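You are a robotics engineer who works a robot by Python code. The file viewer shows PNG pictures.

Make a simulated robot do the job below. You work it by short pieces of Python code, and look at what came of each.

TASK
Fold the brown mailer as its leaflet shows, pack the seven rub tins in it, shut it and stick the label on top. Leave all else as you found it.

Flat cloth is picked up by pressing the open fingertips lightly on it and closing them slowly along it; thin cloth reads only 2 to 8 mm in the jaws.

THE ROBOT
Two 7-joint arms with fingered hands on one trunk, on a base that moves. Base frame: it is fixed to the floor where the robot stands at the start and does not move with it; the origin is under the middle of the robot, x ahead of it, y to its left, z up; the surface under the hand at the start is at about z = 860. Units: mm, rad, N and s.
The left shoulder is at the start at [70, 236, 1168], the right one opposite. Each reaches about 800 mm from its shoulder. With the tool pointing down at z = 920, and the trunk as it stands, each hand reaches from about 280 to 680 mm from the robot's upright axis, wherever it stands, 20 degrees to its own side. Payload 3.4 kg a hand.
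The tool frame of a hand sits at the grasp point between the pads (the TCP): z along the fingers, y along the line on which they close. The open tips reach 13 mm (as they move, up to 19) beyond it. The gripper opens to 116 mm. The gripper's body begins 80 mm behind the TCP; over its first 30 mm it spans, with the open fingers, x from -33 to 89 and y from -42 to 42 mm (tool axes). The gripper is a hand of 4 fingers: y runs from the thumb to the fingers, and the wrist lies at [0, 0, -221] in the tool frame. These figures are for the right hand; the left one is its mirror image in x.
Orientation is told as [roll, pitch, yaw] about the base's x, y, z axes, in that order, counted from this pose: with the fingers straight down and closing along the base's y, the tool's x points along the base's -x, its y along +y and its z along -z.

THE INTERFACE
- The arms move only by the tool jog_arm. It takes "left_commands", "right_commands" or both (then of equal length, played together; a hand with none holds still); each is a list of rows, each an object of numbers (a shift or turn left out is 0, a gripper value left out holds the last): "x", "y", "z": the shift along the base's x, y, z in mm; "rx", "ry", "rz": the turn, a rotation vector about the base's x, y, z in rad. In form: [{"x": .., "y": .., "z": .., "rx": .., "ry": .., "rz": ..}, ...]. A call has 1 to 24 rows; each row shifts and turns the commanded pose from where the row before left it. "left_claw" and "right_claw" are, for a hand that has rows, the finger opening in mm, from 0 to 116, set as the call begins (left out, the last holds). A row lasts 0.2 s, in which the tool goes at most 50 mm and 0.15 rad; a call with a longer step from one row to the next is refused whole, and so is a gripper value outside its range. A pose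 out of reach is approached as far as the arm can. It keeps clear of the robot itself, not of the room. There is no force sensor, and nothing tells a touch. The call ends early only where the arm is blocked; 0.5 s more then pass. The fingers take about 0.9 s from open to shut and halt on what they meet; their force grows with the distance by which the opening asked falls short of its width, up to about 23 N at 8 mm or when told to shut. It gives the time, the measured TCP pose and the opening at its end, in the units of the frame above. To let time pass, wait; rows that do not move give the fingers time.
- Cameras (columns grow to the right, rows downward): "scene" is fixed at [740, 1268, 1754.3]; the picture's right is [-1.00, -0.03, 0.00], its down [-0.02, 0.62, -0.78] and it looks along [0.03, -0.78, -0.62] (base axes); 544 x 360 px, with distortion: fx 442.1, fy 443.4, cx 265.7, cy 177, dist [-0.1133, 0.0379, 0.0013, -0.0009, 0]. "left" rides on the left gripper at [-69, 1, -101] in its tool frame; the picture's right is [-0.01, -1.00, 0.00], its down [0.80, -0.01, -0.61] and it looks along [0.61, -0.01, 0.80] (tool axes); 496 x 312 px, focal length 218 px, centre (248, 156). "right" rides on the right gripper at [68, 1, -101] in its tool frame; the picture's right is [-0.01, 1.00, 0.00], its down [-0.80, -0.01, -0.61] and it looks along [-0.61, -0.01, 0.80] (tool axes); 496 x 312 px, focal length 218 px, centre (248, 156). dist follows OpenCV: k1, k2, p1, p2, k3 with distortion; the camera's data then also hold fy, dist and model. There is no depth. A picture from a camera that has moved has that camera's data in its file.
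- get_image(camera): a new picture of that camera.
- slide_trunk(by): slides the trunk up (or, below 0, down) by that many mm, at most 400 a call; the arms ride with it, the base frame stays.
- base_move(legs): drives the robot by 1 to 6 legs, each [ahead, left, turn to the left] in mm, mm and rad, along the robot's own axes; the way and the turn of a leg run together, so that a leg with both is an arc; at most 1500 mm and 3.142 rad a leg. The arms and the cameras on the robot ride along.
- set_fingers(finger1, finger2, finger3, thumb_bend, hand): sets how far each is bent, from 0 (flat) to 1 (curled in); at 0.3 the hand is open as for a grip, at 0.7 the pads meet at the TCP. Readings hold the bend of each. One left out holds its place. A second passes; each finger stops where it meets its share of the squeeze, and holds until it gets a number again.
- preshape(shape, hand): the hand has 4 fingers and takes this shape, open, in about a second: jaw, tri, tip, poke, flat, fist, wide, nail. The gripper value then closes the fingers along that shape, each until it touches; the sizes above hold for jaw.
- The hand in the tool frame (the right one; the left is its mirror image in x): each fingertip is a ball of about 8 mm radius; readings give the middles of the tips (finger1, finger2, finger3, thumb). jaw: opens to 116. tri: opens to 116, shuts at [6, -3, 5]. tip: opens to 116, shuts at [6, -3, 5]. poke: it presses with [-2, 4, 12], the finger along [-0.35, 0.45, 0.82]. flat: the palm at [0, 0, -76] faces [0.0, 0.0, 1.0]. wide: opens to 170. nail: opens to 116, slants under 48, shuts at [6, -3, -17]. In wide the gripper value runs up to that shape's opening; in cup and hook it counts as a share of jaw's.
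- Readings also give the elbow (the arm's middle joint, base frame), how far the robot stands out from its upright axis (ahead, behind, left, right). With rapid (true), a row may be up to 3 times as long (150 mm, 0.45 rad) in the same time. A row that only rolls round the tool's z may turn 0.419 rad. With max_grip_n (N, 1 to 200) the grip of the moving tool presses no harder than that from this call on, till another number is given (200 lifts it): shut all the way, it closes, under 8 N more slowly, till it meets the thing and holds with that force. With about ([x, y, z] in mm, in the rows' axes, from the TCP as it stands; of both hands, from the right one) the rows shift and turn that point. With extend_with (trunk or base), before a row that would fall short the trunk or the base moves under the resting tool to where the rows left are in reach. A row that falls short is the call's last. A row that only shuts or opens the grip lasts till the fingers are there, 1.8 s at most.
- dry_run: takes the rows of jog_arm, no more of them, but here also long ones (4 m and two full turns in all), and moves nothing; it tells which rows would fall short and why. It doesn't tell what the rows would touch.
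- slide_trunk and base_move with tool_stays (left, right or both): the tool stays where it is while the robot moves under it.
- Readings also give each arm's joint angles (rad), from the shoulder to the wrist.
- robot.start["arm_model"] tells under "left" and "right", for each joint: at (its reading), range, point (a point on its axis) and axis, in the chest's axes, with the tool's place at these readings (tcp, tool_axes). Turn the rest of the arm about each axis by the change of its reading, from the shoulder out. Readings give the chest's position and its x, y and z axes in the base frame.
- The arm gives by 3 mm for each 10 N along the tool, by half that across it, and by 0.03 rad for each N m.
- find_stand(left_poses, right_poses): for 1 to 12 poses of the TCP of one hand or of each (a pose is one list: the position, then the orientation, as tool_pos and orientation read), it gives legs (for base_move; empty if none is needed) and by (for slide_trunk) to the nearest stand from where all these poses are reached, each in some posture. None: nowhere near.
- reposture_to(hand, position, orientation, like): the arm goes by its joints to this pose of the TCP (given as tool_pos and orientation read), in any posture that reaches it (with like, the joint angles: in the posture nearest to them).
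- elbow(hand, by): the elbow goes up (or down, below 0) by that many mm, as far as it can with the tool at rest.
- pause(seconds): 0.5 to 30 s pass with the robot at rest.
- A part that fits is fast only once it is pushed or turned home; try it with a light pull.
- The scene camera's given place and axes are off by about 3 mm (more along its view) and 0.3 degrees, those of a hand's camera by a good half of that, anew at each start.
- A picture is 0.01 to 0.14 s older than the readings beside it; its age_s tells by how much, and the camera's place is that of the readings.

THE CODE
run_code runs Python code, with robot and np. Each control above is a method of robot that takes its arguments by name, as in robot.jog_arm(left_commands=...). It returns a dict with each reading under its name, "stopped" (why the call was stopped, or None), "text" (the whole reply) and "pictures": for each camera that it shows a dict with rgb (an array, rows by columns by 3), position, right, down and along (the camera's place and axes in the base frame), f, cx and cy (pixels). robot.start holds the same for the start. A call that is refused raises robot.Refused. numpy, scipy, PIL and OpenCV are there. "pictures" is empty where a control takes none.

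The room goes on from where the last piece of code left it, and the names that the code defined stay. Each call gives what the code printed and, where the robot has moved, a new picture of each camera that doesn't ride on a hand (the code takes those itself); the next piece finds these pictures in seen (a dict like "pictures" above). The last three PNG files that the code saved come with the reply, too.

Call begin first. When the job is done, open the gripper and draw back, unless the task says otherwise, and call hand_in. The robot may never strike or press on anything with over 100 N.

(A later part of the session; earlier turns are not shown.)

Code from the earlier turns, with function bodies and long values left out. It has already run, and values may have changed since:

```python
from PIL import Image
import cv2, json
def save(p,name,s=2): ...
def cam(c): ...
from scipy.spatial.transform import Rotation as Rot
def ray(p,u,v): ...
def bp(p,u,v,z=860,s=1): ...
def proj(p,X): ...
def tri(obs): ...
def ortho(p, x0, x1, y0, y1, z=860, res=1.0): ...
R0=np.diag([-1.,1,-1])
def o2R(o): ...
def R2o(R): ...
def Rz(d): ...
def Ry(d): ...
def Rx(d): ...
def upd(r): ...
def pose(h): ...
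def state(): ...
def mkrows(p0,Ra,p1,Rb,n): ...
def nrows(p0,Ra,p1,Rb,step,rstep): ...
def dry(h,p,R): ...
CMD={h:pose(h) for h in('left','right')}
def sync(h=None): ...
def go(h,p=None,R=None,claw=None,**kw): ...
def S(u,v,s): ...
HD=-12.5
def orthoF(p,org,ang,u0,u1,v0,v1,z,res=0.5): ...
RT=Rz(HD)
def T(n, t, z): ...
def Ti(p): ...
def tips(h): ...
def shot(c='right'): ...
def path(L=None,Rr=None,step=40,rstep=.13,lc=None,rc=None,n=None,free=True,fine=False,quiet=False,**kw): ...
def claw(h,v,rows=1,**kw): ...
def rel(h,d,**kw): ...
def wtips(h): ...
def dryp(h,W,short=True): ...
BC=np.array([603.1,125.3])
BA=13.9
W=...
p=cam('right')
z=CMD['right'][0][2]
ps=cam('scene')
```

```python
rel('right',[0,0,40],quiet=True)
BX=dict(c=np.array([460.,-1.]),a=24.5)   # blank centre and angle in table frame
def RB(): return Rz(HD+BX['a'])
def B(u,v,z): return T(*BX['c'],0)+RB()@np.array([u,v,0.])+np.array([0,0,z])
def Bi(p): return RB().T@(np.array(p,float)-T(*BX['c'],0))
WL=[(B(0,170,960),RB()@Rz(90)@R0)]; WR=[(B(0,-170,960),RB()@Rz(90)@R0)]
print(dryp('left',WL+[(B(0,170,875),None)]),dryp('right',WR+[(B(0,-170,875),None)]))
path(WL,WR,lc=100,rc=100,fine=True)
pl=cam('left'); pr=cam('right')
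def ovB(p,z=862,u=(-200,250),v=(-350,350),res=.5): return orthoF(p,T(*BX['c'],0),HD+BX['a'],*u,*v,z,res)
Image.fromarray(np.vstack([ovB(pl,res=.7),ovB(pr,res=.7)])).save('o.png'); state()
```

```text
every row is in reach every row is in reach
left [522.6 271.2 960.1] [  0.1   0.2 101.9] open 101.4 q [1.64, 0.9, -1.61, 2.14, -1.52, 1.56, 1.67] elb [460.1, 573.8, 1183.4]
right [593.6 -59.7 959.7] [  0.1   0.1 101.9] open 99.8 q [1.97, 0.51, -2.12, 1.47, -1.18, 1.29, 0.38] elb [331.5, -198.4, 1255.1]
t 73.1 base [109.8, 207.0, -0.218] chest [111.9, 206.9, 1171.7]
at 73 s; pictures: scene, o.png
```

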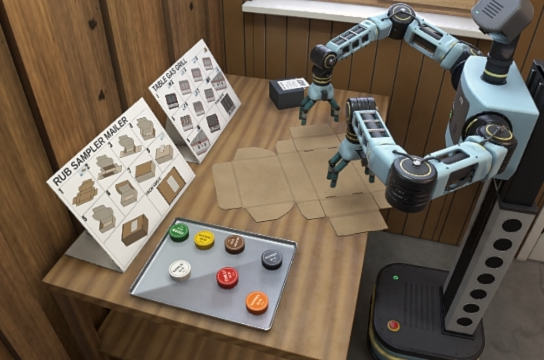

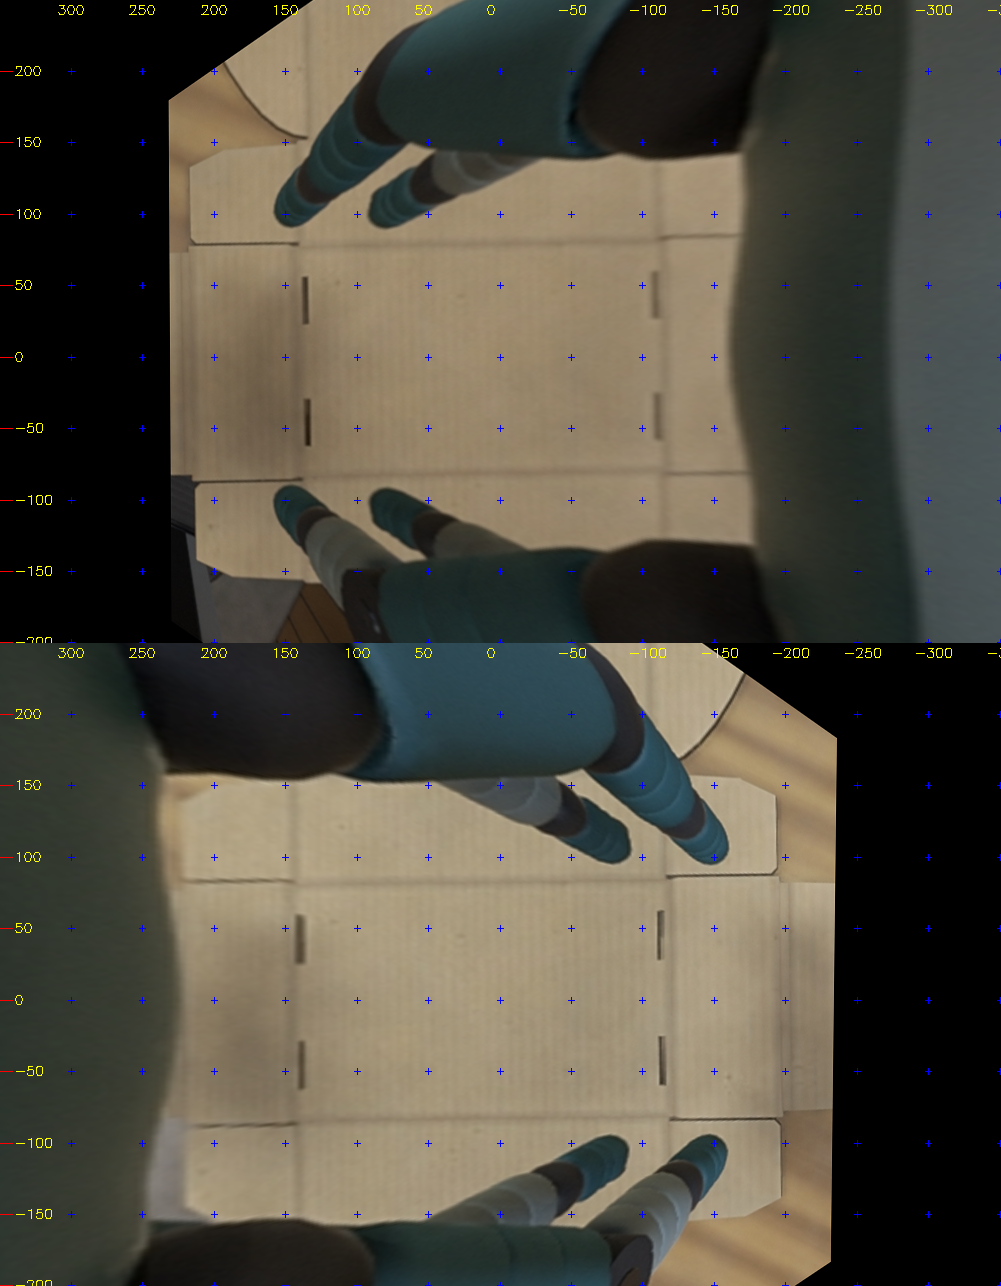

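```python
BX=dict(c=np.array([454.6,10.8]),a=25.3)
path([(B(10,168,882),RB()@Rz(90)@R0)],[(B(10,-168,882),RB()@Rz(90)@R0)],lc=95,rc=95,fine=True,step=20)
def touch(hs,dz=1.5,nmax=14,gap=2.0,verbose=False):
    act=list(hs)
    e0={h:pose(h)[0][2]-CMD[h][0][2] for h in hs}
    for i in range(nmax):
        kw={}
        for h in act: kw['L' if h=='left' else 'Rr']=[(CMD[h][0]+[0,0,-dz],None)]
        path(**kw,free=False,quiet=True)
        for h in list(act):
            g=pose(h)[0][2]-CMD[h][0][2]-e0[h]
            if verbose: print(h,CMD[h][0][2].round(1),pose(h)[0][2],round(g,1))
            if g>gap: act.remove(h)
        if not act: break
    for h in hs: print(h,'touch: cmd',CMD[h][0][2].round(1),'meas',pose(h)[0][2],'tips z',wtips(h)[:,2],'(no contact)' if h in act else '')
touch(['left','right'])
zl,zr=CMD['left'][0][2],CMD['right'][0][2]
c0,a0=BX['c'].copy(),BX['a']; c1,a1=np.array([412.,-10]),0
WL=[];WR=[]
for s in np.linspace(0,1,19)[1:]:
    BX=dict(c=c0+(c1-c0)*s,a=a0+(a1-a0)*s)
    WL.append((B(10,168,zl),RB()@Rz(90)@R0)); WR.append((B(10,-168,zr),RB()@Rz(90)@R0))
path(WL,WR,free=False,quiet=True); state()
path([(CMD['left'][0]+[0,0,85],None)],[(CMD['right'][0]+[0,0,85],None)],free=False,step=20)
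pl=cam('left'); pr=cam('right')
Image.fromarray(np.vstack([ovB(pl,res=.7),ovB(pr,res=.7)])).save('o.png')
```

```text
left touch: cmd 871.5 meas 874.8 tips z [870.3 869.5 871.3 869.9] 
right touch: cmd 871.5 meas 874.2 tips z [869.2 870.  869.6 869.5] 
left [555.3 271.1 873.9] [-0.1 -0.2 77.6] open 93.7 q [1.52, 0.83, -1.75, 1.97, -1.69, 1.38, 1.16] elb [471.4, 557.2, 1157.6]
right [482.  -58.2 874.8] [-0.1 -0.2 77.8] open 94.9 q [1.91, 0.78, -2.21, 1.98, -1.5, 1.12, 1.1] elb [285.4, -256.1, 1225.1]
t 85.2 base [109.8, 207.0, -0.218] chest [110.5, 208.2, 1173.1]
at 87 s; pictures: scene, o.png
```

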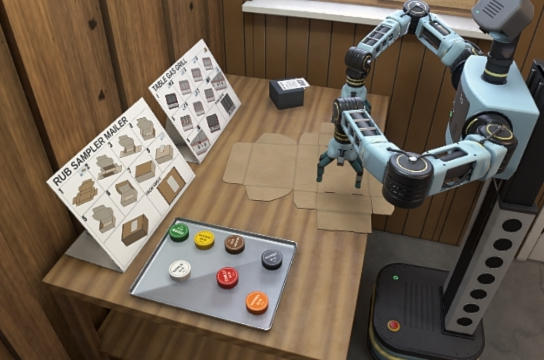

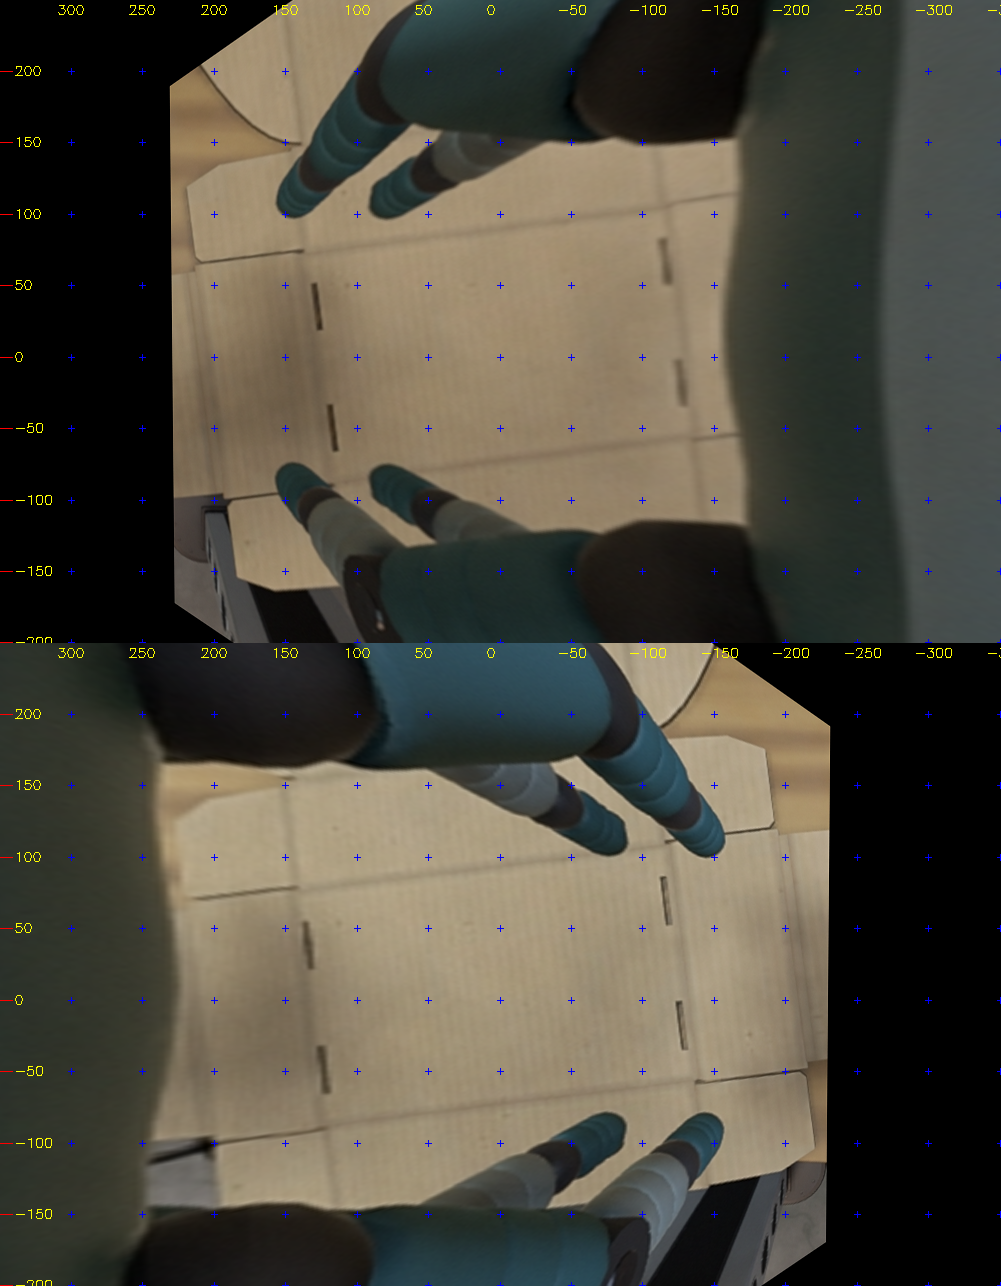

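```python
def slide_to(c1,a1,vv=168,u0=5,n=12):
    global BX
    path([(B(u0,vv,881),RB()@Rz(90)@R0)],[(B(u0,-vv,881),RB()@Rz(90)@R0)],lc=100,rc=100,fine=True,step=20)
    touch(['left','right'])
    zl,zr=CMD['left'][0][2],CMD['right'][0][2]
    c0,a0=BX['c'].copy(),BX['a']; c1=np.array(c1,float)
    WL=[];WR=[]
    for s in np.linspace(0,1,n+1)[1:]:
        BX=dict(c=c0+(c1-c0)*s,a=a0+(a1-a0)*s)
        WL.append((B(u0,vv,zl),RB()@Rz(90)@R0)); WR.append((B(u0,-vv,zr),RB()@Rz(90)@R0))
    path(WL,WR,free=False,quiet=True)
    path([(CMD['left'][0]+[0,0,85],None)],[(CMD['right'][0]+[0,0,85],None)],free=False,step=20)
BX=dict(c=np.array([422.,-9]),a=7.2)
slide_to([398,-10],-3)
pl=cam('left'); pr=cam('right')
Image.fromarray(np.vstack([ovB(pl,res=.7),ovB(pr,res=.7)])).save('o.png')
```

```text
left touch: cmd 870.5 meas 874.3 tips z [870.  871.2 870.2 869.9] 
right touch: cmd 873.5 meas 875.4 tips z [871.  870.8 870.6 870.8]
at 98 s; pictures: scene, o.png
```

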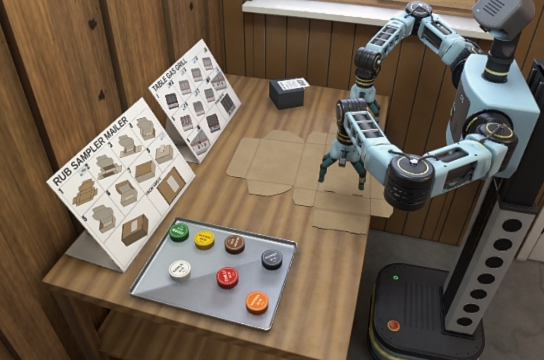

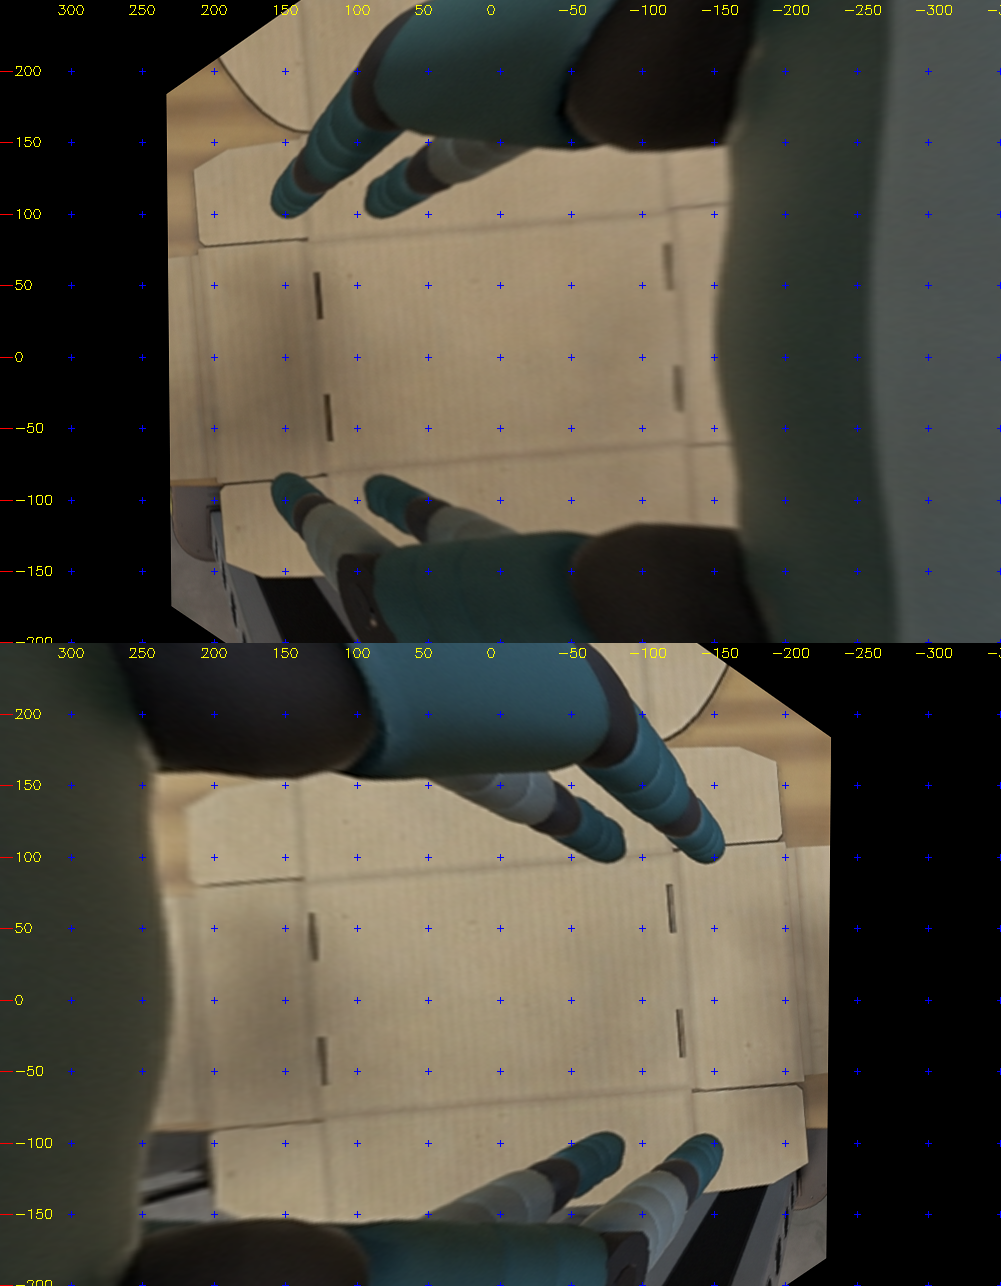

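```python
from scipy import ndimage,optimize
def fitB(p,z=862,rng=(20,20,6),segs=None,setit=False):
    res=.5; u0,u1,v0,v1=-130,130,-250,250
    us=np.arange(u1,u0,-res); vs=np.arange(v1,v0,-res); V,U=np.meshgrid(vs,us)
    Pts=B(0,0,z)+np.stack([U.ravel(),V.ravel(),0*U.ravel()],1)@RB().T
    uv=proj(p,Pts).astype(np.float32)
    g=cv2.cvtColor(np.asarray(p['rgb']).astype(np.uint8),cv2.COLOR_RGB2GRAY).astype(np.float32)
    im=cv2.remap(g,uv[:,0].reshape(U.shape),uv[:,1].reshape(U.shape),cv2.INTER_CUBIC,borderMode=cv2.BORDER_REPLICATE)
    bh=cv2.morphologyEx(im,cv2.MORPH_BLACKHAT,np.ones((21,21),np.uint8))
    bh=ndimage.gaussian_filter(np.minimum(bh,45),1.5)
    pts=[]
    for su in(1,-1):
        for sv in(1,-1):
            for u in np.arange(27,60,2): pts.append((su*u,sv*124.))
            for v in np.arange(135,200,6): pts.append((su*83,sv*v))
    pts=np.array(pts)
    def sc(x):
        c,s=np.cos(np.radians(x[2])),np.sin(np.radians(x[2])); k=x[3] if len(x)>3 else 1
        u=x[0]+k*(c*pts[:,0]-s*pts[:,1]); v=x[1]+k*(s*pts[:,0]+c*pts[:,1])
        return -ndimage.map_coordinates(bh,[(u1-u)/res,(v1-v)/res],order=1).mean()
    best=min(((sc((a,b,c)),a,b,c) for a in np.arange(-rng[0],rng[0]+1,2) for b in np.arange(-rng[1],rng[1]+1,2) for c in np.arange(-rng[2],rng[2]+.1,1)))
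    x0=np.array([*best[1:],1.]); 
    r=optimize.minimize(sc,x0,method='Nelder-Mead',options=dict(initial_simplex=x0+np.vstack([np.zeros(4),np.diag([1,1,.5,.01])])))
    x=r.x; c=Ti(B(x[0],x[1],0))[:2]
    return dict(c=c,a=BX['a']+x[2]),round(x[3],3),round(-r.fun,1)
print(fitB(pl),fitB(pr))
a,b=fitB(pl)[0],fitB(pr)[0]; BX=dict(c=(a['c']+b['c'])/2,a=(a['a']+b['a'])/2); print(BX)
upd(robot.base_move(legs=[[-80,0,0]],tool_stays='both')); sync(); state()
pl=cam('left'); pr=cam('right'); print(fitB(pl),fitB(pr))
```

```text
({'c': array([409. ,  -9.4]), 'a': np.float64(1.6937272871901206)}, np.float64(0.997), np.float64(31.0)) ({'c': array([408.9,  -8.3]), 'a': np.float64(1.4558094846987268)}, np.float64(1.019), np.float64(37.5))
{'c': array([408.9,  -8.8]), 'a': np.float64(1.5747683859444237)}
left [549.6 269.2 956.1] [ 0.2 -0.1 74.5] open 98.8 q [1.6, 0.71, -1.61, 1.68, -1.55, 1.55, 0.92] elb [407.2, 541.3, 1183.4]
right [455.5 -52.9 958.6] [ 0.1 -0.2 74.5] open 98.4 q [1.95, 0.74, -2.03, 1.79, -1.34, 1.33, 1.0] elb [209.8, -228.6, 1247.4]
t 100.7 base [30.5, 222.8, -0.223] chest [34.6, 224.6, 1178.6]
({'c': array([408.9,  -9.1]), 'a': np.float64(1.739385499336548)}, np.float64(0.987), np.float64(30.9)) ({'c': array([410.3,  -8.3]), 'a': np.float64(1.4833176281306406)}, np.float64(1.024), np.float64(37.6))
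at 101 s; pictures: scene
```

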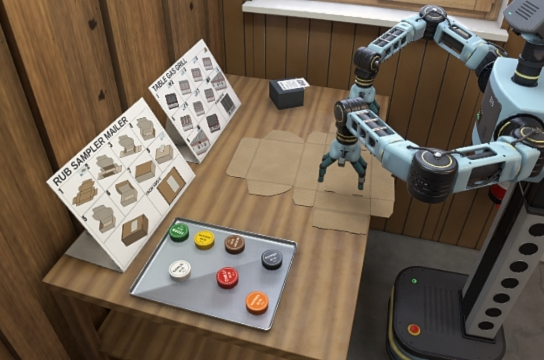

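```python
ZB=862.
RL=RB()@Ry(-40)@Rz(90)@R0
tipL=np.array([0,48.,5])
def tcp_for(tipw,R,tipt): return np.array(tipw)-R@np.array(tipt,float)
def fw_tip(th,r=55,v=70,off=9):
    t=np.radians(th); return B(-82-r*np.cos(t)-off*np.sin(t),v,ZB-1+r*np.sin(t)-off*np.cos(t))
WLa=[(tcp_for(B(-185,70,900),RL,tipL),RL),(tcp_for(B(-185,70,836),RL,tipL),RL)]
WLb=[(tcp_for(B(-140,70,836),RL,tipL),RL)]+[(tcp_for(fw_tip(th),RL,tipL),RL) for th in range(0,131,10)]
print(dryp('left',[(B(-60,120,990),None)]+WLa+WLb))
RRh=RB()@Rz(180)@R0
print(dryp('right',[(B(15,-75,950),RRh),(B(15,-75,875),None)]))
```

```text
left hand would fall short: row 2 (row 2: joint 4 at its end (1 is at the shoulder); short by 12.0 mm and 0.07 rad; another posture of the arm reaches the last pose; with extend_with the robot looks for a place from which the rows are in reach)
every row is in reach
at 101 s; pictures: scene
```

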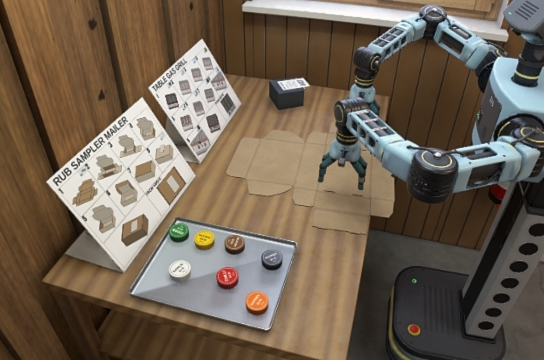

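```python
upd(robot.slide_trunk(by=80,tool_stays='both')); sync(); state()
print(dryp('left',[(B(-60,120,990),None)]+WLa+WLb))
print(dryp('right',[(B(15,-75,950),RRh),(B(15,-75,875),None)]))
```

```text
left [549.4 269.1 956.2] [ 0.2 -0.1 74.5] open 98.8 q [1.47, 0.69, -1.68, 1.64, -1.67, 1.4, 0.92] elb [405.4, 536.5, 1233.9]
right [454.7 -52.1 957.4] [ 0.1 -0.2 74.5] open 98.4 q [1.8, 0.71, -2.1, 1.76, -1.46, 1.17, 1.03] elb [224.4, -224.0, 1293.0]
t 102.6 base [30.5, 222.8, -0.223] chest [34.1, 225.2, 1258.2]
every row is in reach
every row is in reach
at 103 s; pictures: scene
```

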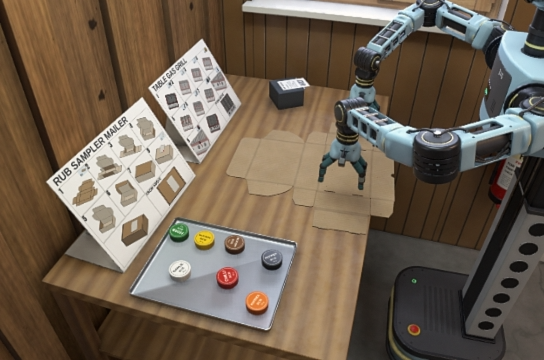

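```python
path([(B(-60,130,990),None)],[(B(15,-75,950),RRh)],lc=80,rc=60)
path(L=WLa[:1])
go('right',B(15,-75,882),RRh,fine=True,step=20)
touch(['right'],gap=2.5)
path(L=WLa[1:],fine=True,step=20)
print([Bi(t) for t in wtips('left')])
def views(*cs,s=1.5,name='m.png'):
    global PV
    PV={c:cam(c) for c in cs}
    ims=[cv2.resize(np.asarray(PV[c]['rgb']).astype(np.uint8),(int(496*s),int(312*s)),interpolation=cv2.INTER_CUBIC) for c in cs if c!='scene']
    Image.fromarray(np.hstack(ims)).save(name)
def scn(box=(200,60,450,260),s=4,name='s.png'):
    p=cam('scene'); PV['scene']=p
    Image.fromarray(p['rgb']).crop(box).resize(((box[2]-box[0])*s,(box[3]-box[1])*s),Image.BICUBIC).save(name)
views('left','right')
```

```text
right touch: cmd 874.5 meas 876.8 tips z [872.5 871.8 871.7 871.8] 
[array([-184.3,   88.5,  835.4]), array([-184.9,   49.9,  835.5]), array([-111.9,   50. ,  898. ]), array([-110.6,   88.5,  896.9])]
at 116 s; pictures: scene, m.png
```

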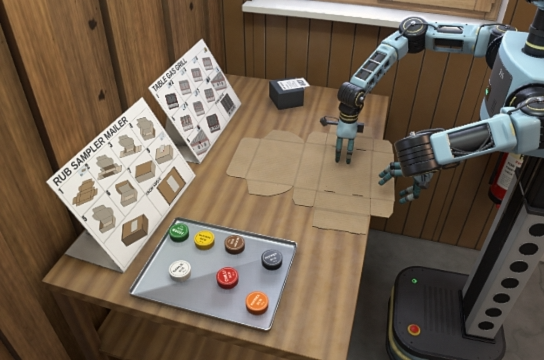

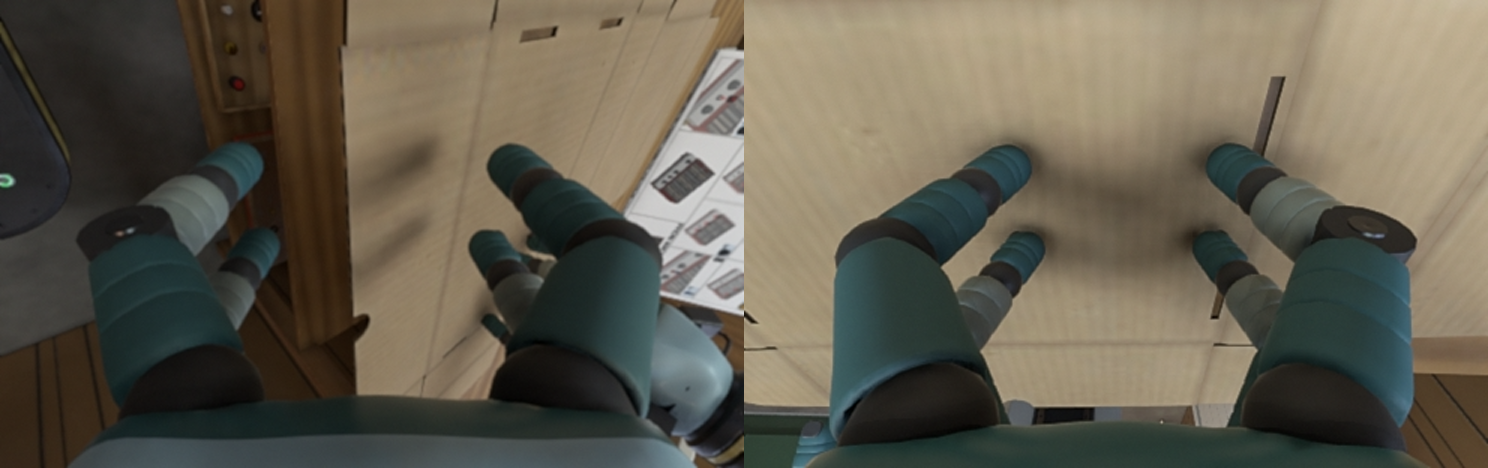

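```python
path(L=WLb[:9],step=12)
print([Bi(t) for t in wtips('left')]); print(pose('right')[0],CMD['right'][0])
views('left','right'); scn()
```

```text
[array([-111.7,   90.1,  907.6]), array([-113.3,   52.6,  907. ]), array([-37.2,  52. , 969.8]), array([-36. ,  90.5, 968.8])]
[508.2  34.7 877.6] [507.7  33.4 874.5]
at 120 s; pictures: scene, m.png, s.png
```

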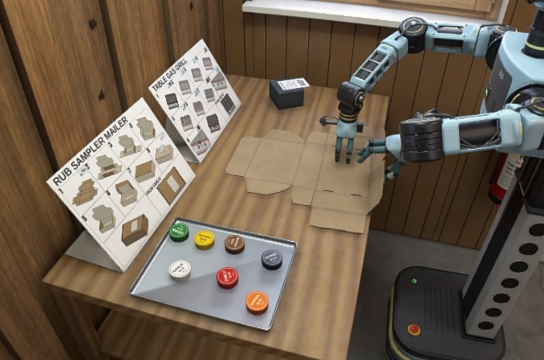

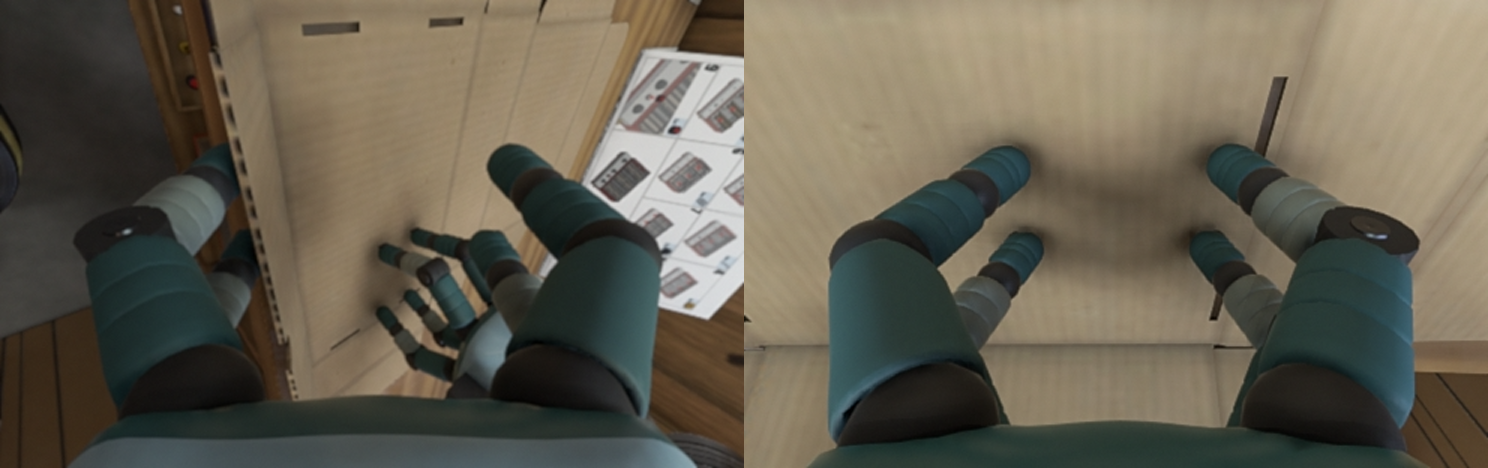

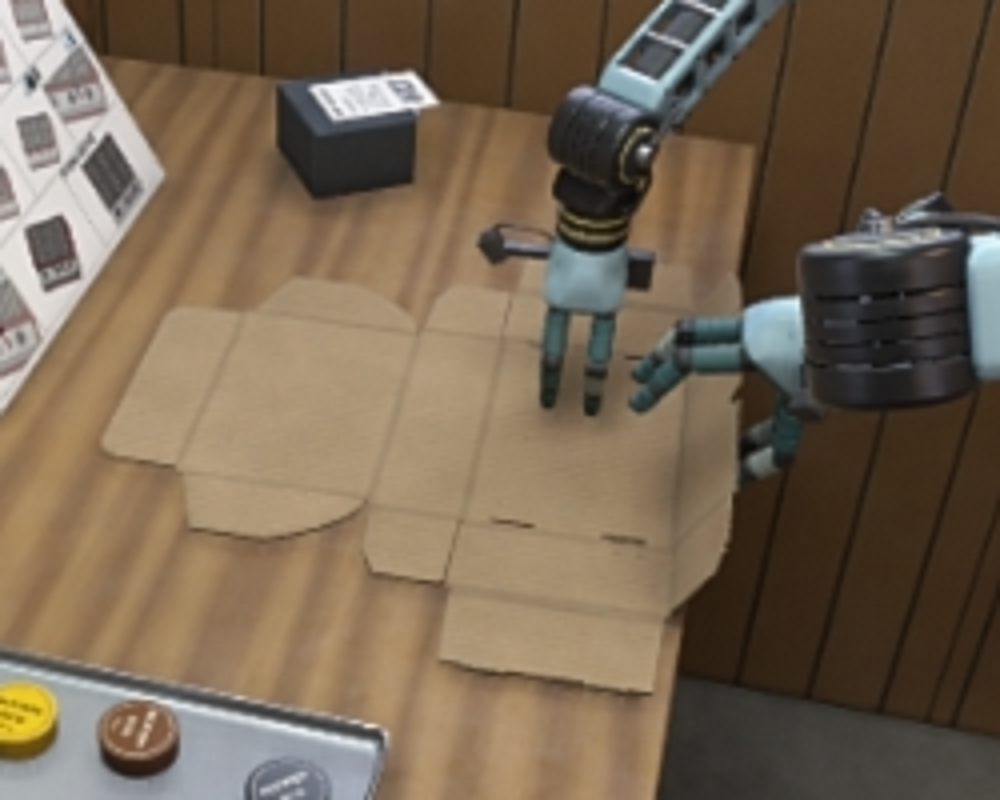

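```python
rel('right',[0,0,-1.5],quiet=True)
path(L=WLb[9:],step=12)
print([Bi(t) for t in wtips('left')]); print(pose('right')[0],CMD['right'][0])
views('left','right',name='m1.png')
path(L=[(tcp_for(fw_tip(th),RL,tipL),RL) for th in range(120,59,-15)]+[(tcp_for(B(-150,70,940),RL,tipL),RL)],step=15)
views('left','right'); scn()
```

```text
[array([-54.9,  88.2, 912.6]), array([-53.7,  50.2, 913.9]), array([ 18.6,  51. , 974.2]), array([ 19.8,  89.5, 972.6])]
[510.1  34.9 875.7] [507.7  33.4 873. ]
at 124 s; pictures: scene, m1.png, m.png, s.png
```

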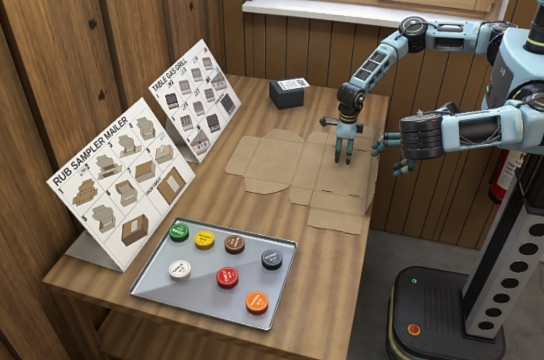

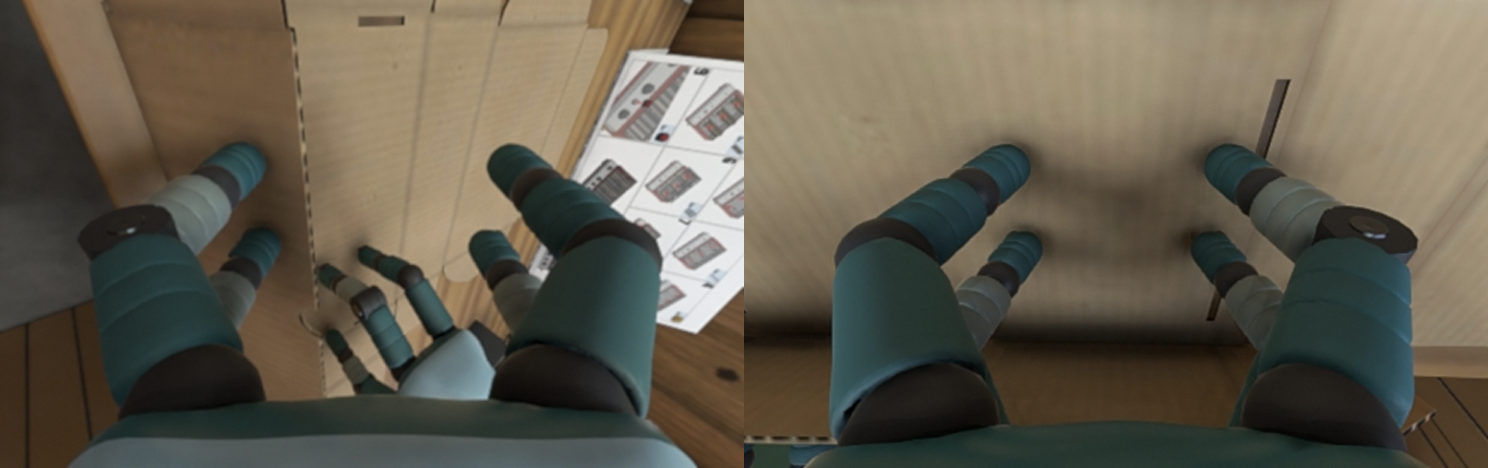

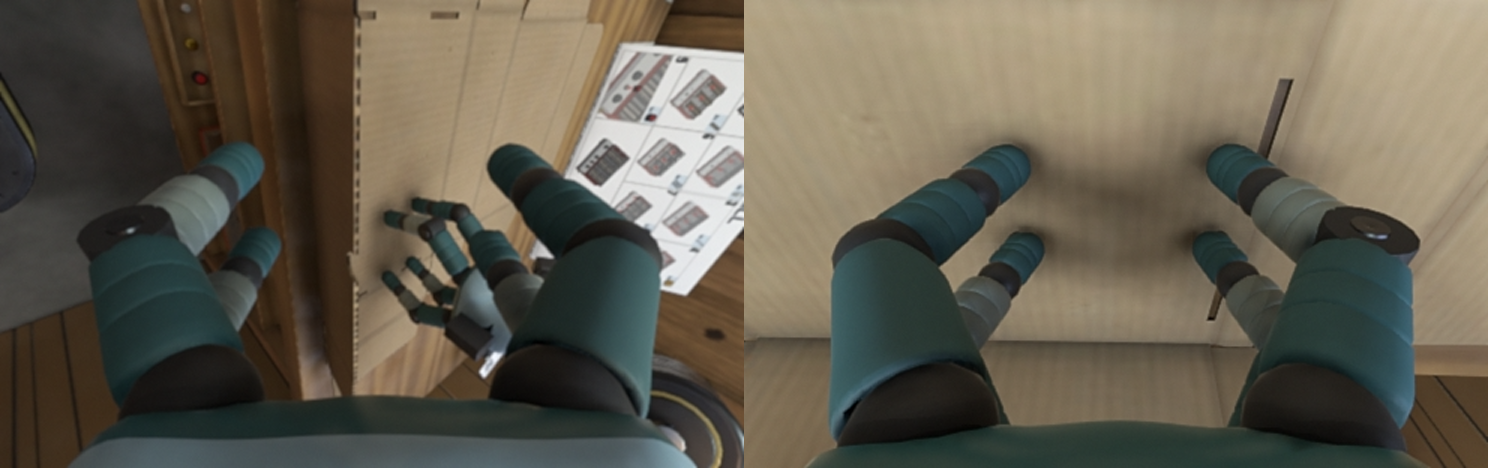

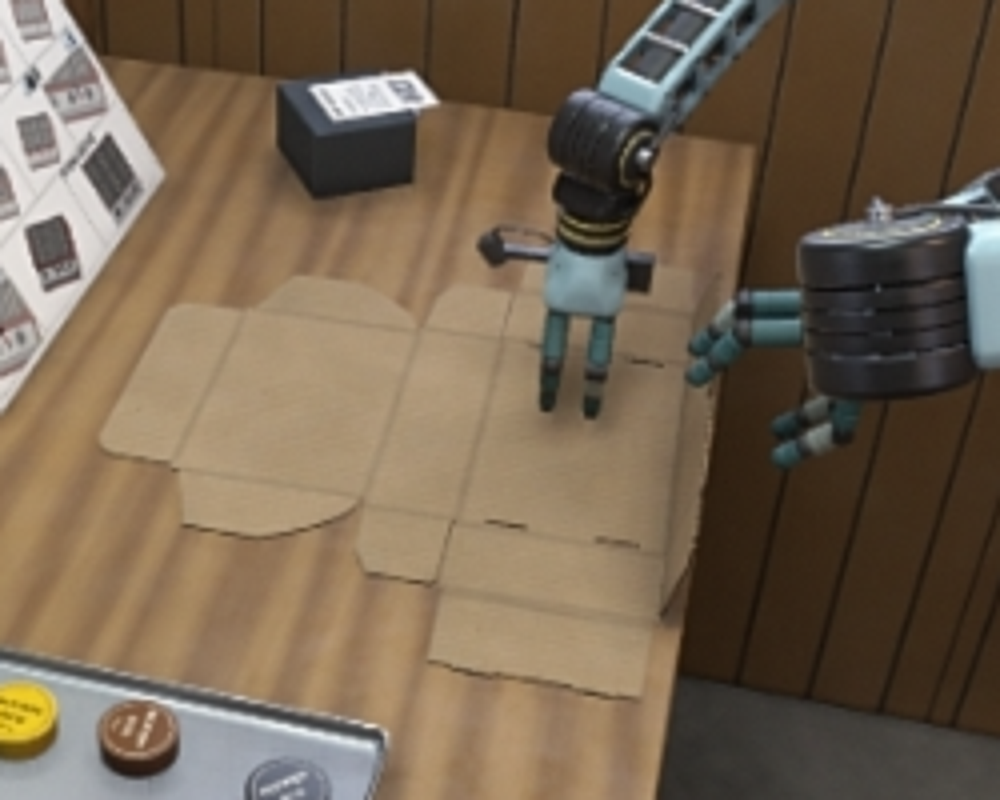

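```python
ANG=dict(f=90,b=0,lid=0,tuck=0,dL=0,dR=0,efL=0,efR=0,ebL=0,ebR=0,sL=0,sR=0,pL=0,pR=0,iL=0,iR=0)
def fold(o,e,n,L,a):
    """frame at distance L along e, folded by a degrees toward n"""
    t=np.radians(a); return o+e*L, e*np.cos(t)+n*np.sin(t), n*np.cos(t)-e*np.sin(t)
def frames(A=None):
    A=dict(ANG,**(A or {})); F={}
    o=np.array([0,0,ZB-1.]); U=np.array([1.,0,0]); V=np.array([0,1.,0]); Z=np.array([0,0,1.])
    F['base']=(o,U,V,Z)
    for k,s in(('f',-1),('b',1)):
        oo,e,n=fold(o,s*U,Z,82,A[k]); F[k]=(oo,e,V,n)
        for sd,sv in(('L',1),('R',-1)):
            o2,e2,n2=fold(oo,sv*V,n,127,A['e'+k+sd]); F['e'+k+sd]=(o2,e2,e,n2)
    oo,e,_,n=F['b']; oo,e,n=fold(oo,e,n,77,A['lid']); F['lid']=(oo,e,V,n)
    o2,e2,n2=fold(oo,e,n,158,A['tuck']); F['tuck']=(o2,e2,V,n2)
    for sd,sv in(('L',1),('R',-1)):
        o2,e2,n2=fold(oo,sv*V,n,121,A['d'+sd]); F['d'+sd]=(o2,e2,e,n2)
        o2,e2,n2=fold(o,sv*V,Z,130.5,A['s'+sd]); F['s'+sd]=(o2,e2,U,n2)
        o2,e2,n2=fold(o2,e2,n2,75,A['p'+sd]); F['p'+sd]=(o2,e2,U,n2)
        o2,e2,n2=fold(o2,e2,n2,8,A['i'+sd]); F['i'+sd]=(o2,e2,U,n2)
    return F
def rect(L,w): return [(0,-w),(L,-w),(L,w),(0,w)]
EAR=[(0,2),(78,2),(78,56),(55,70),(0,73)]
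DUST=[(0,2),(8,3),(25,14),(45,36),(66,70),(66,130),(3,152)]
SH=dict(base=[(-82,-130.5),(82,-130.5),(82,130.5),(-82,130.5)],f=rect(73,127),b=rect(77,127),lid=rect(158,121),tuck=[(0,-118),(52,-118),(65,-105),(65,105),(52,118),(0,118)])
for sd in 'LR':
    SH['ef'+sd]=EAR; SH['eb'+sd]=EAR; SH['d'+sd]=DUST; SH['s'+sd]=rect(75,82); SH['p'+sd]=rect(8,77); SH['i'+sd]=rect(73,77)
def onp(k,a,b,c=0,A=None):
    o,e,w,n=frames(A)[k]; return B(*(o+e*a+w*b+n*c))
def overlay(p,A=None,s=2,keys=None,col=(0,255,0)):
    im=cv2.resize(np.asarray(p['rgb']).astype(np.uint8),None,fx=s,fy=s,interpolation=cv2.INTER_CUBIC)
    F=frames(A)
    def seg(a,b):
        X=np.linspace(a,b,24); ok=((X-p['position'])@p['along'])>15
        uv=(proj(p,X)+.5)*s-.5
        for i in range(0,23,2):
            if ok[i] and ok[i+1] and np.abs(uv[i:i+2]).max()<5000: cv2.line(im,tuple(np.round(uv[i]).astype(int)),tuple(np.round(uv[i+1]).astype(int)),col,1,cv2.LINE_AA)
    for k in keys or SH:
        o,e,w,n=F[k]; pts=[B(*(o+e*a+w*b)) for a,b in SH[k]]
        for i in range(len(pts)): seg(pts[i],pts[(i+1)%len(pts)])
    for su in(1,-1):
        for sv in(1,-1): seg(B(su*26,sv*124,ZB),B(su*59.5,sv*124,ZB))
    return im
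def ov(*cs,s=1.5,name='m.png',A=None,new=True,keys=None):
    if new:
        for c in cs: PV[c]=cam(c)
    Image.fromarray(np.hstack([overlay(PV[c],A,s,keys) for c in cs])).save(name)
def ovs(box=(200,60,450,260),s=4,name='s.png',A=None,new=True):
    if new: PV['scene']=cam('scene')
    Image.fromarray(overlay(PV['scene'],A,s)).crop([b*s for b in box]).save(name)
go('left',B(-60,190,960),RB()@Rx(-15)@Rz(90)@R0,claw=116)
PV['left']=cam('left'); f=fitB(PV['left']); print(f); BX=f[0]
ov('left',s=3,new=False); ovs()
```

```text
({'c': array([412.9,  -5.7]), 'a': np.float64(-0.6209459176663472)}, np.float64(0.988), np.float64(20.1))
at 126 s; pictures: scene, m.png, s.png
```

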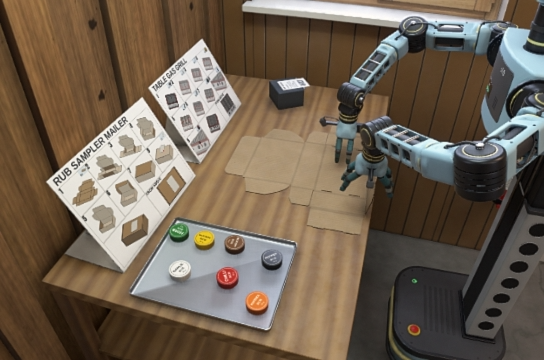

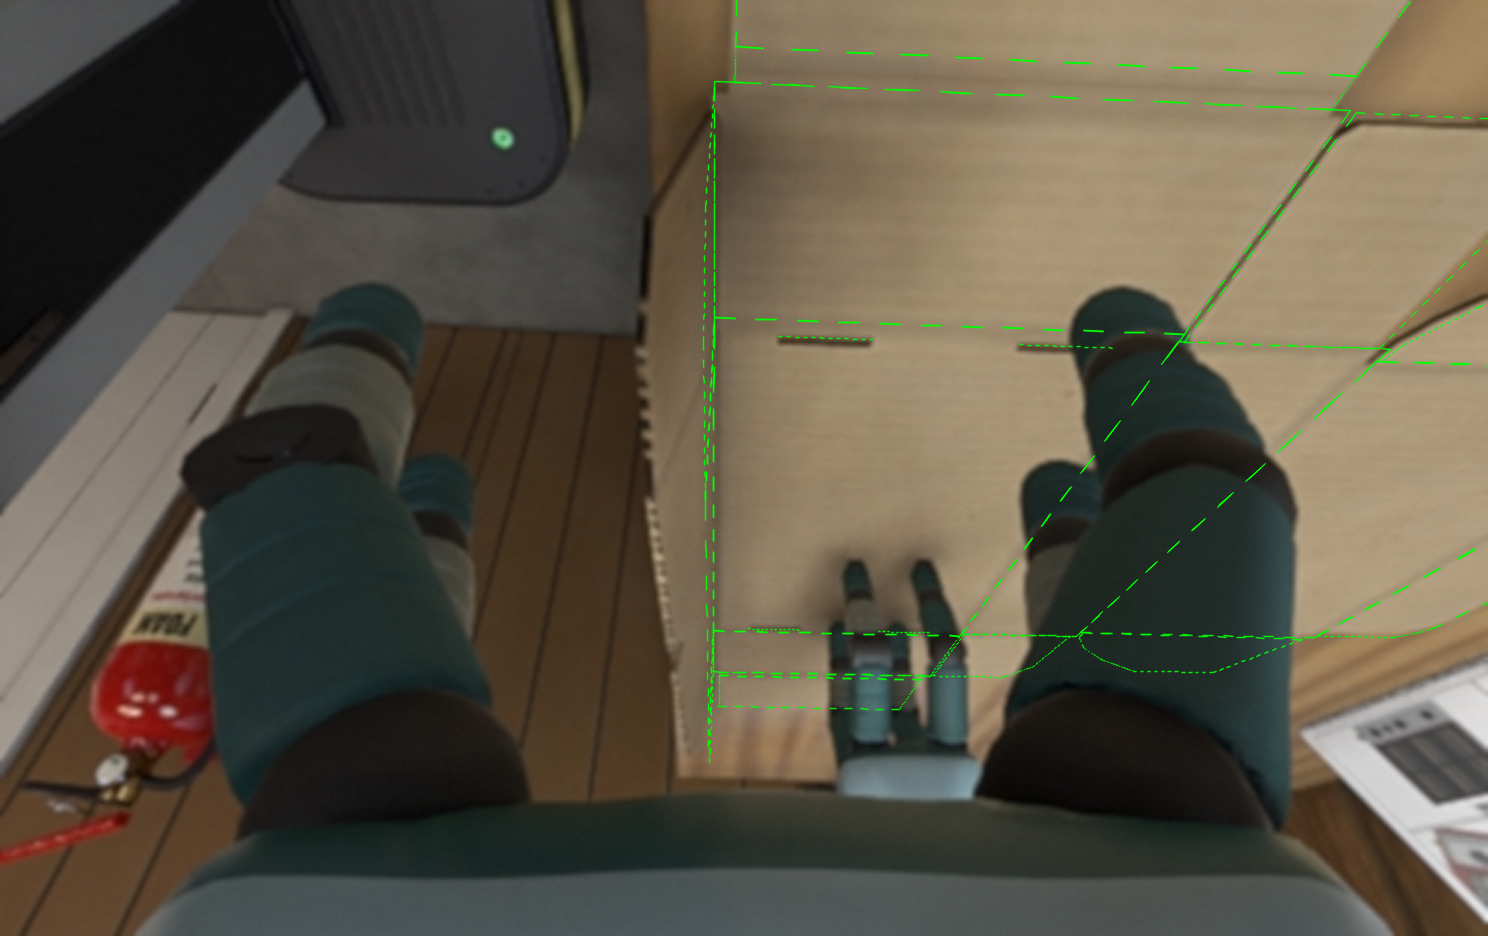

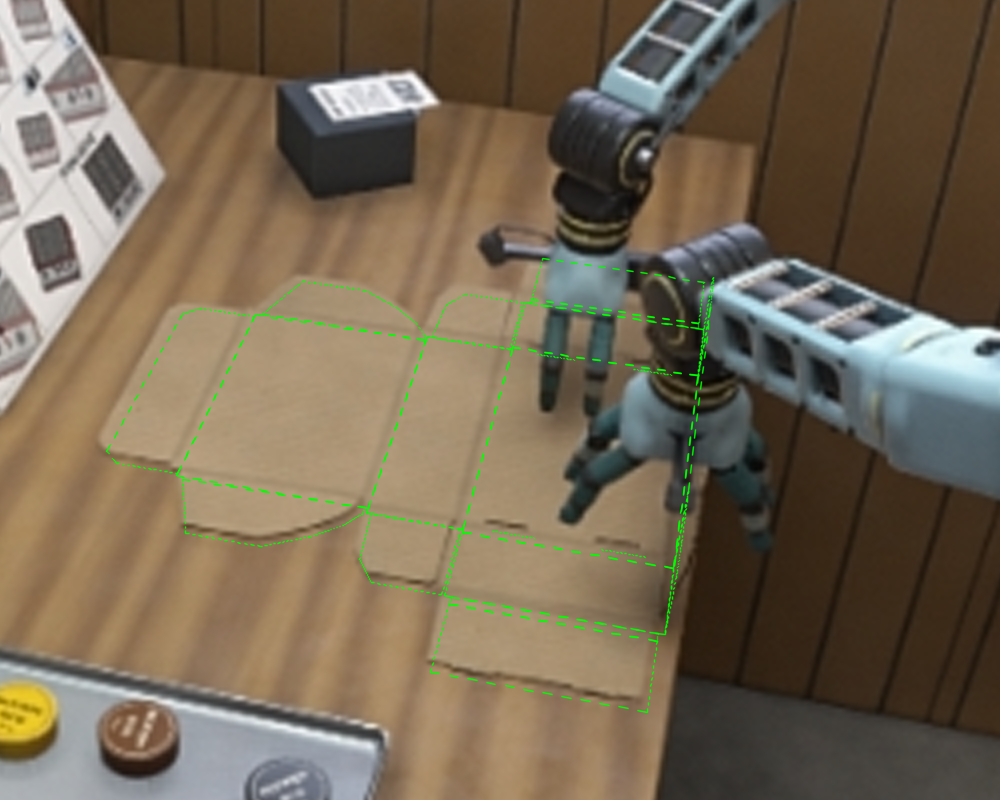

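```python
_cam0=cam
def cam(c):
    p=robot.get_image(camera=c)['pictures'][c]
    if c=='scene': p['cx']=p['cx']-2.0; p['cy']=p['cy']-2.6
    return p
rel('right',[0,0,15],quiet=True)
RRh=RB()@Rz(180)@R0
go('right',B(38,-62,882),RRh,fine=True,step=20); touch(['right'],gap=3.2)
RL=RB()@Ry(-40)@Rz(90)@R0
path(L=[(B(-110,100,1010),None),(tcp_for(B(-130,58,960),RL,tipL),RL)],lc=80)
go('left',tcp_for(fw_tip(62,v=58),RL,tipL),RL,fine=True,step=20)
path(L=[(tcp_for(fw_tip(th,v=58),RL,tipL),RL) for th in list(range(70,141,10))+[147]],step=12)
print([Bi(t) for t in wtips('left')]); 
views('left','right',name='m1.png')
path(L=[(tcp_for(fw_tip(th,v=58),RL,tipL),RL) for th in range(135,59,-15)]+[(tcp_for(B(-130,58,960),RL,tipL),RL)],step=15)
go('left',B(-60,190,990),RB()@Rx(-15)@Rz(90)@R0,claw=116)
PV['left']=cam('left'); f=fitB(PV['left']); print(f); BX=f[0]
ov('left',s=2,new=False)
```

```text
right touch: cmd 871.5 meas 876.4 tips z [872.6 872.4 871.9 871.4] 
left err [-4.4  1.   1. ] 0.014
[array([-45.7,  76.1, 900.5]), array([-46.1,  39.3, 900.4]), array([ 29. ,  39.2, 961.2]), array([ 27.6,  76.9, 959.4])]
left err [ 4.   0.5 -1.3] 0.011
({'c': array([418.5,  -7.7]), 'a': np.float64(-2.4913110349789185)}, np.float64(0.995), np.float64(22.7))
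at 144 s; pictures: scene, m1.png, m.png
```

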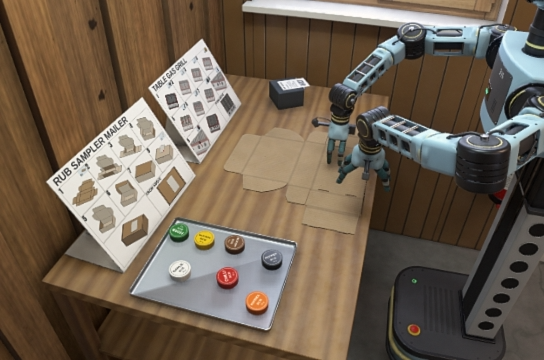

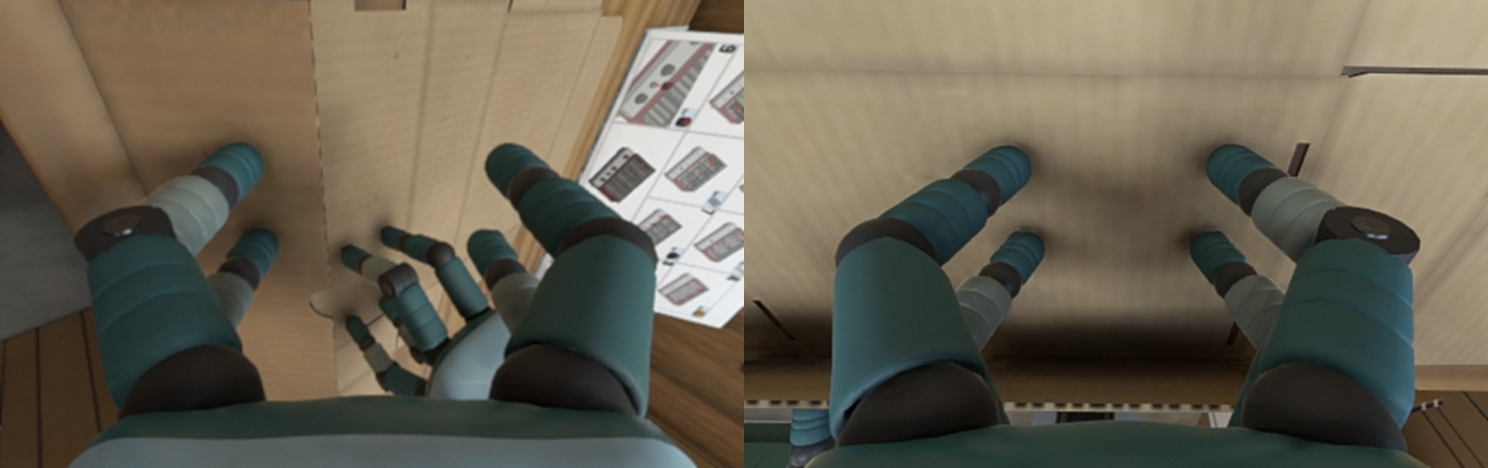

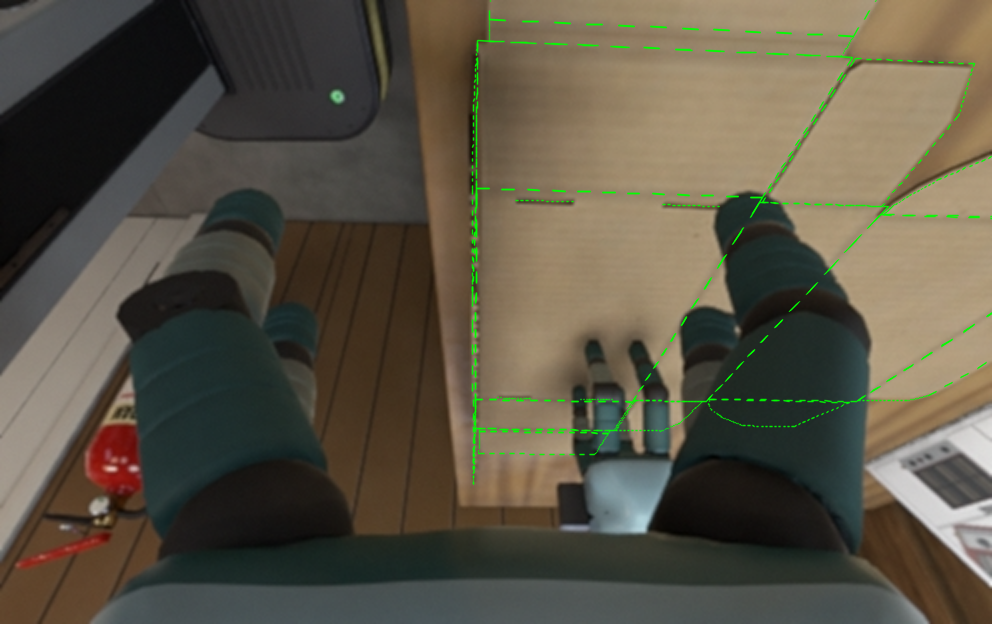

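```python
def unit(v): v=np.array(v,float); return v/np.linalg.norm(v)
def RBz(z,y=None,x=None):
    z=unit(z)
    if y is not None:
        y=np.array(y,float); y=unit(y-z*(y@z)); x=np.cross(y,z)
    else:
        x=np.array(x,float); x=unit(x-z*(x@z)); y=np.cross(z,x)
    return RB()@np.column_stack([x,y,z])
def dirv(az,el): # az from +u toward +v, el below horizontal
    a,e=np.radians(az),np.radians(el); return np.array([np.cos(a)*np.cos(e),np.sin(a)*np.cos(e),-np.sin(e)])
rel('right',[0,0,70],quiet=True)
upd(robot.base_move(legs=[[85,0,0]],tool_stays='both')); upd(robot.slide_trunk(by=-60,tool_stays='both')); sync(); state()
Rn=RBz(dirv(-58,45),y=[0,0,1]); print('cam dir in B',RB().T@Rn@[-1,0,0])
Rn2=RBz(dirv(-58,45),y=[0,0,-1]); print('cam dir in B',RB().T@Rn2@[-1,0,0])
```

```text
left [495.5 309.6 989.4] [-0.4 14.7 76.8] open 115.3 q [1.88, 1.28, -1.92, 2.35, -1.41, 1.25, 1.02] elb [391.7, 646.5, 1232.7]
right [535.3  42.1 943.4] [ -0.1   0.3 167. ] open 59.7 q [1.77, 0.47, -1.92, 1.77, -1.45, 1.28, -0.31] elb [355.9, -194.3, 1248.6]
t 148.9 base [117.7, 206.5, -0.221] chest [117.9, 207.0, 1209.1]
cam dir in B [-0.8 -0.5  0. ]
cam dir in B [0.8 0.5 0. ]
at 149 s; pictures: scene
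```

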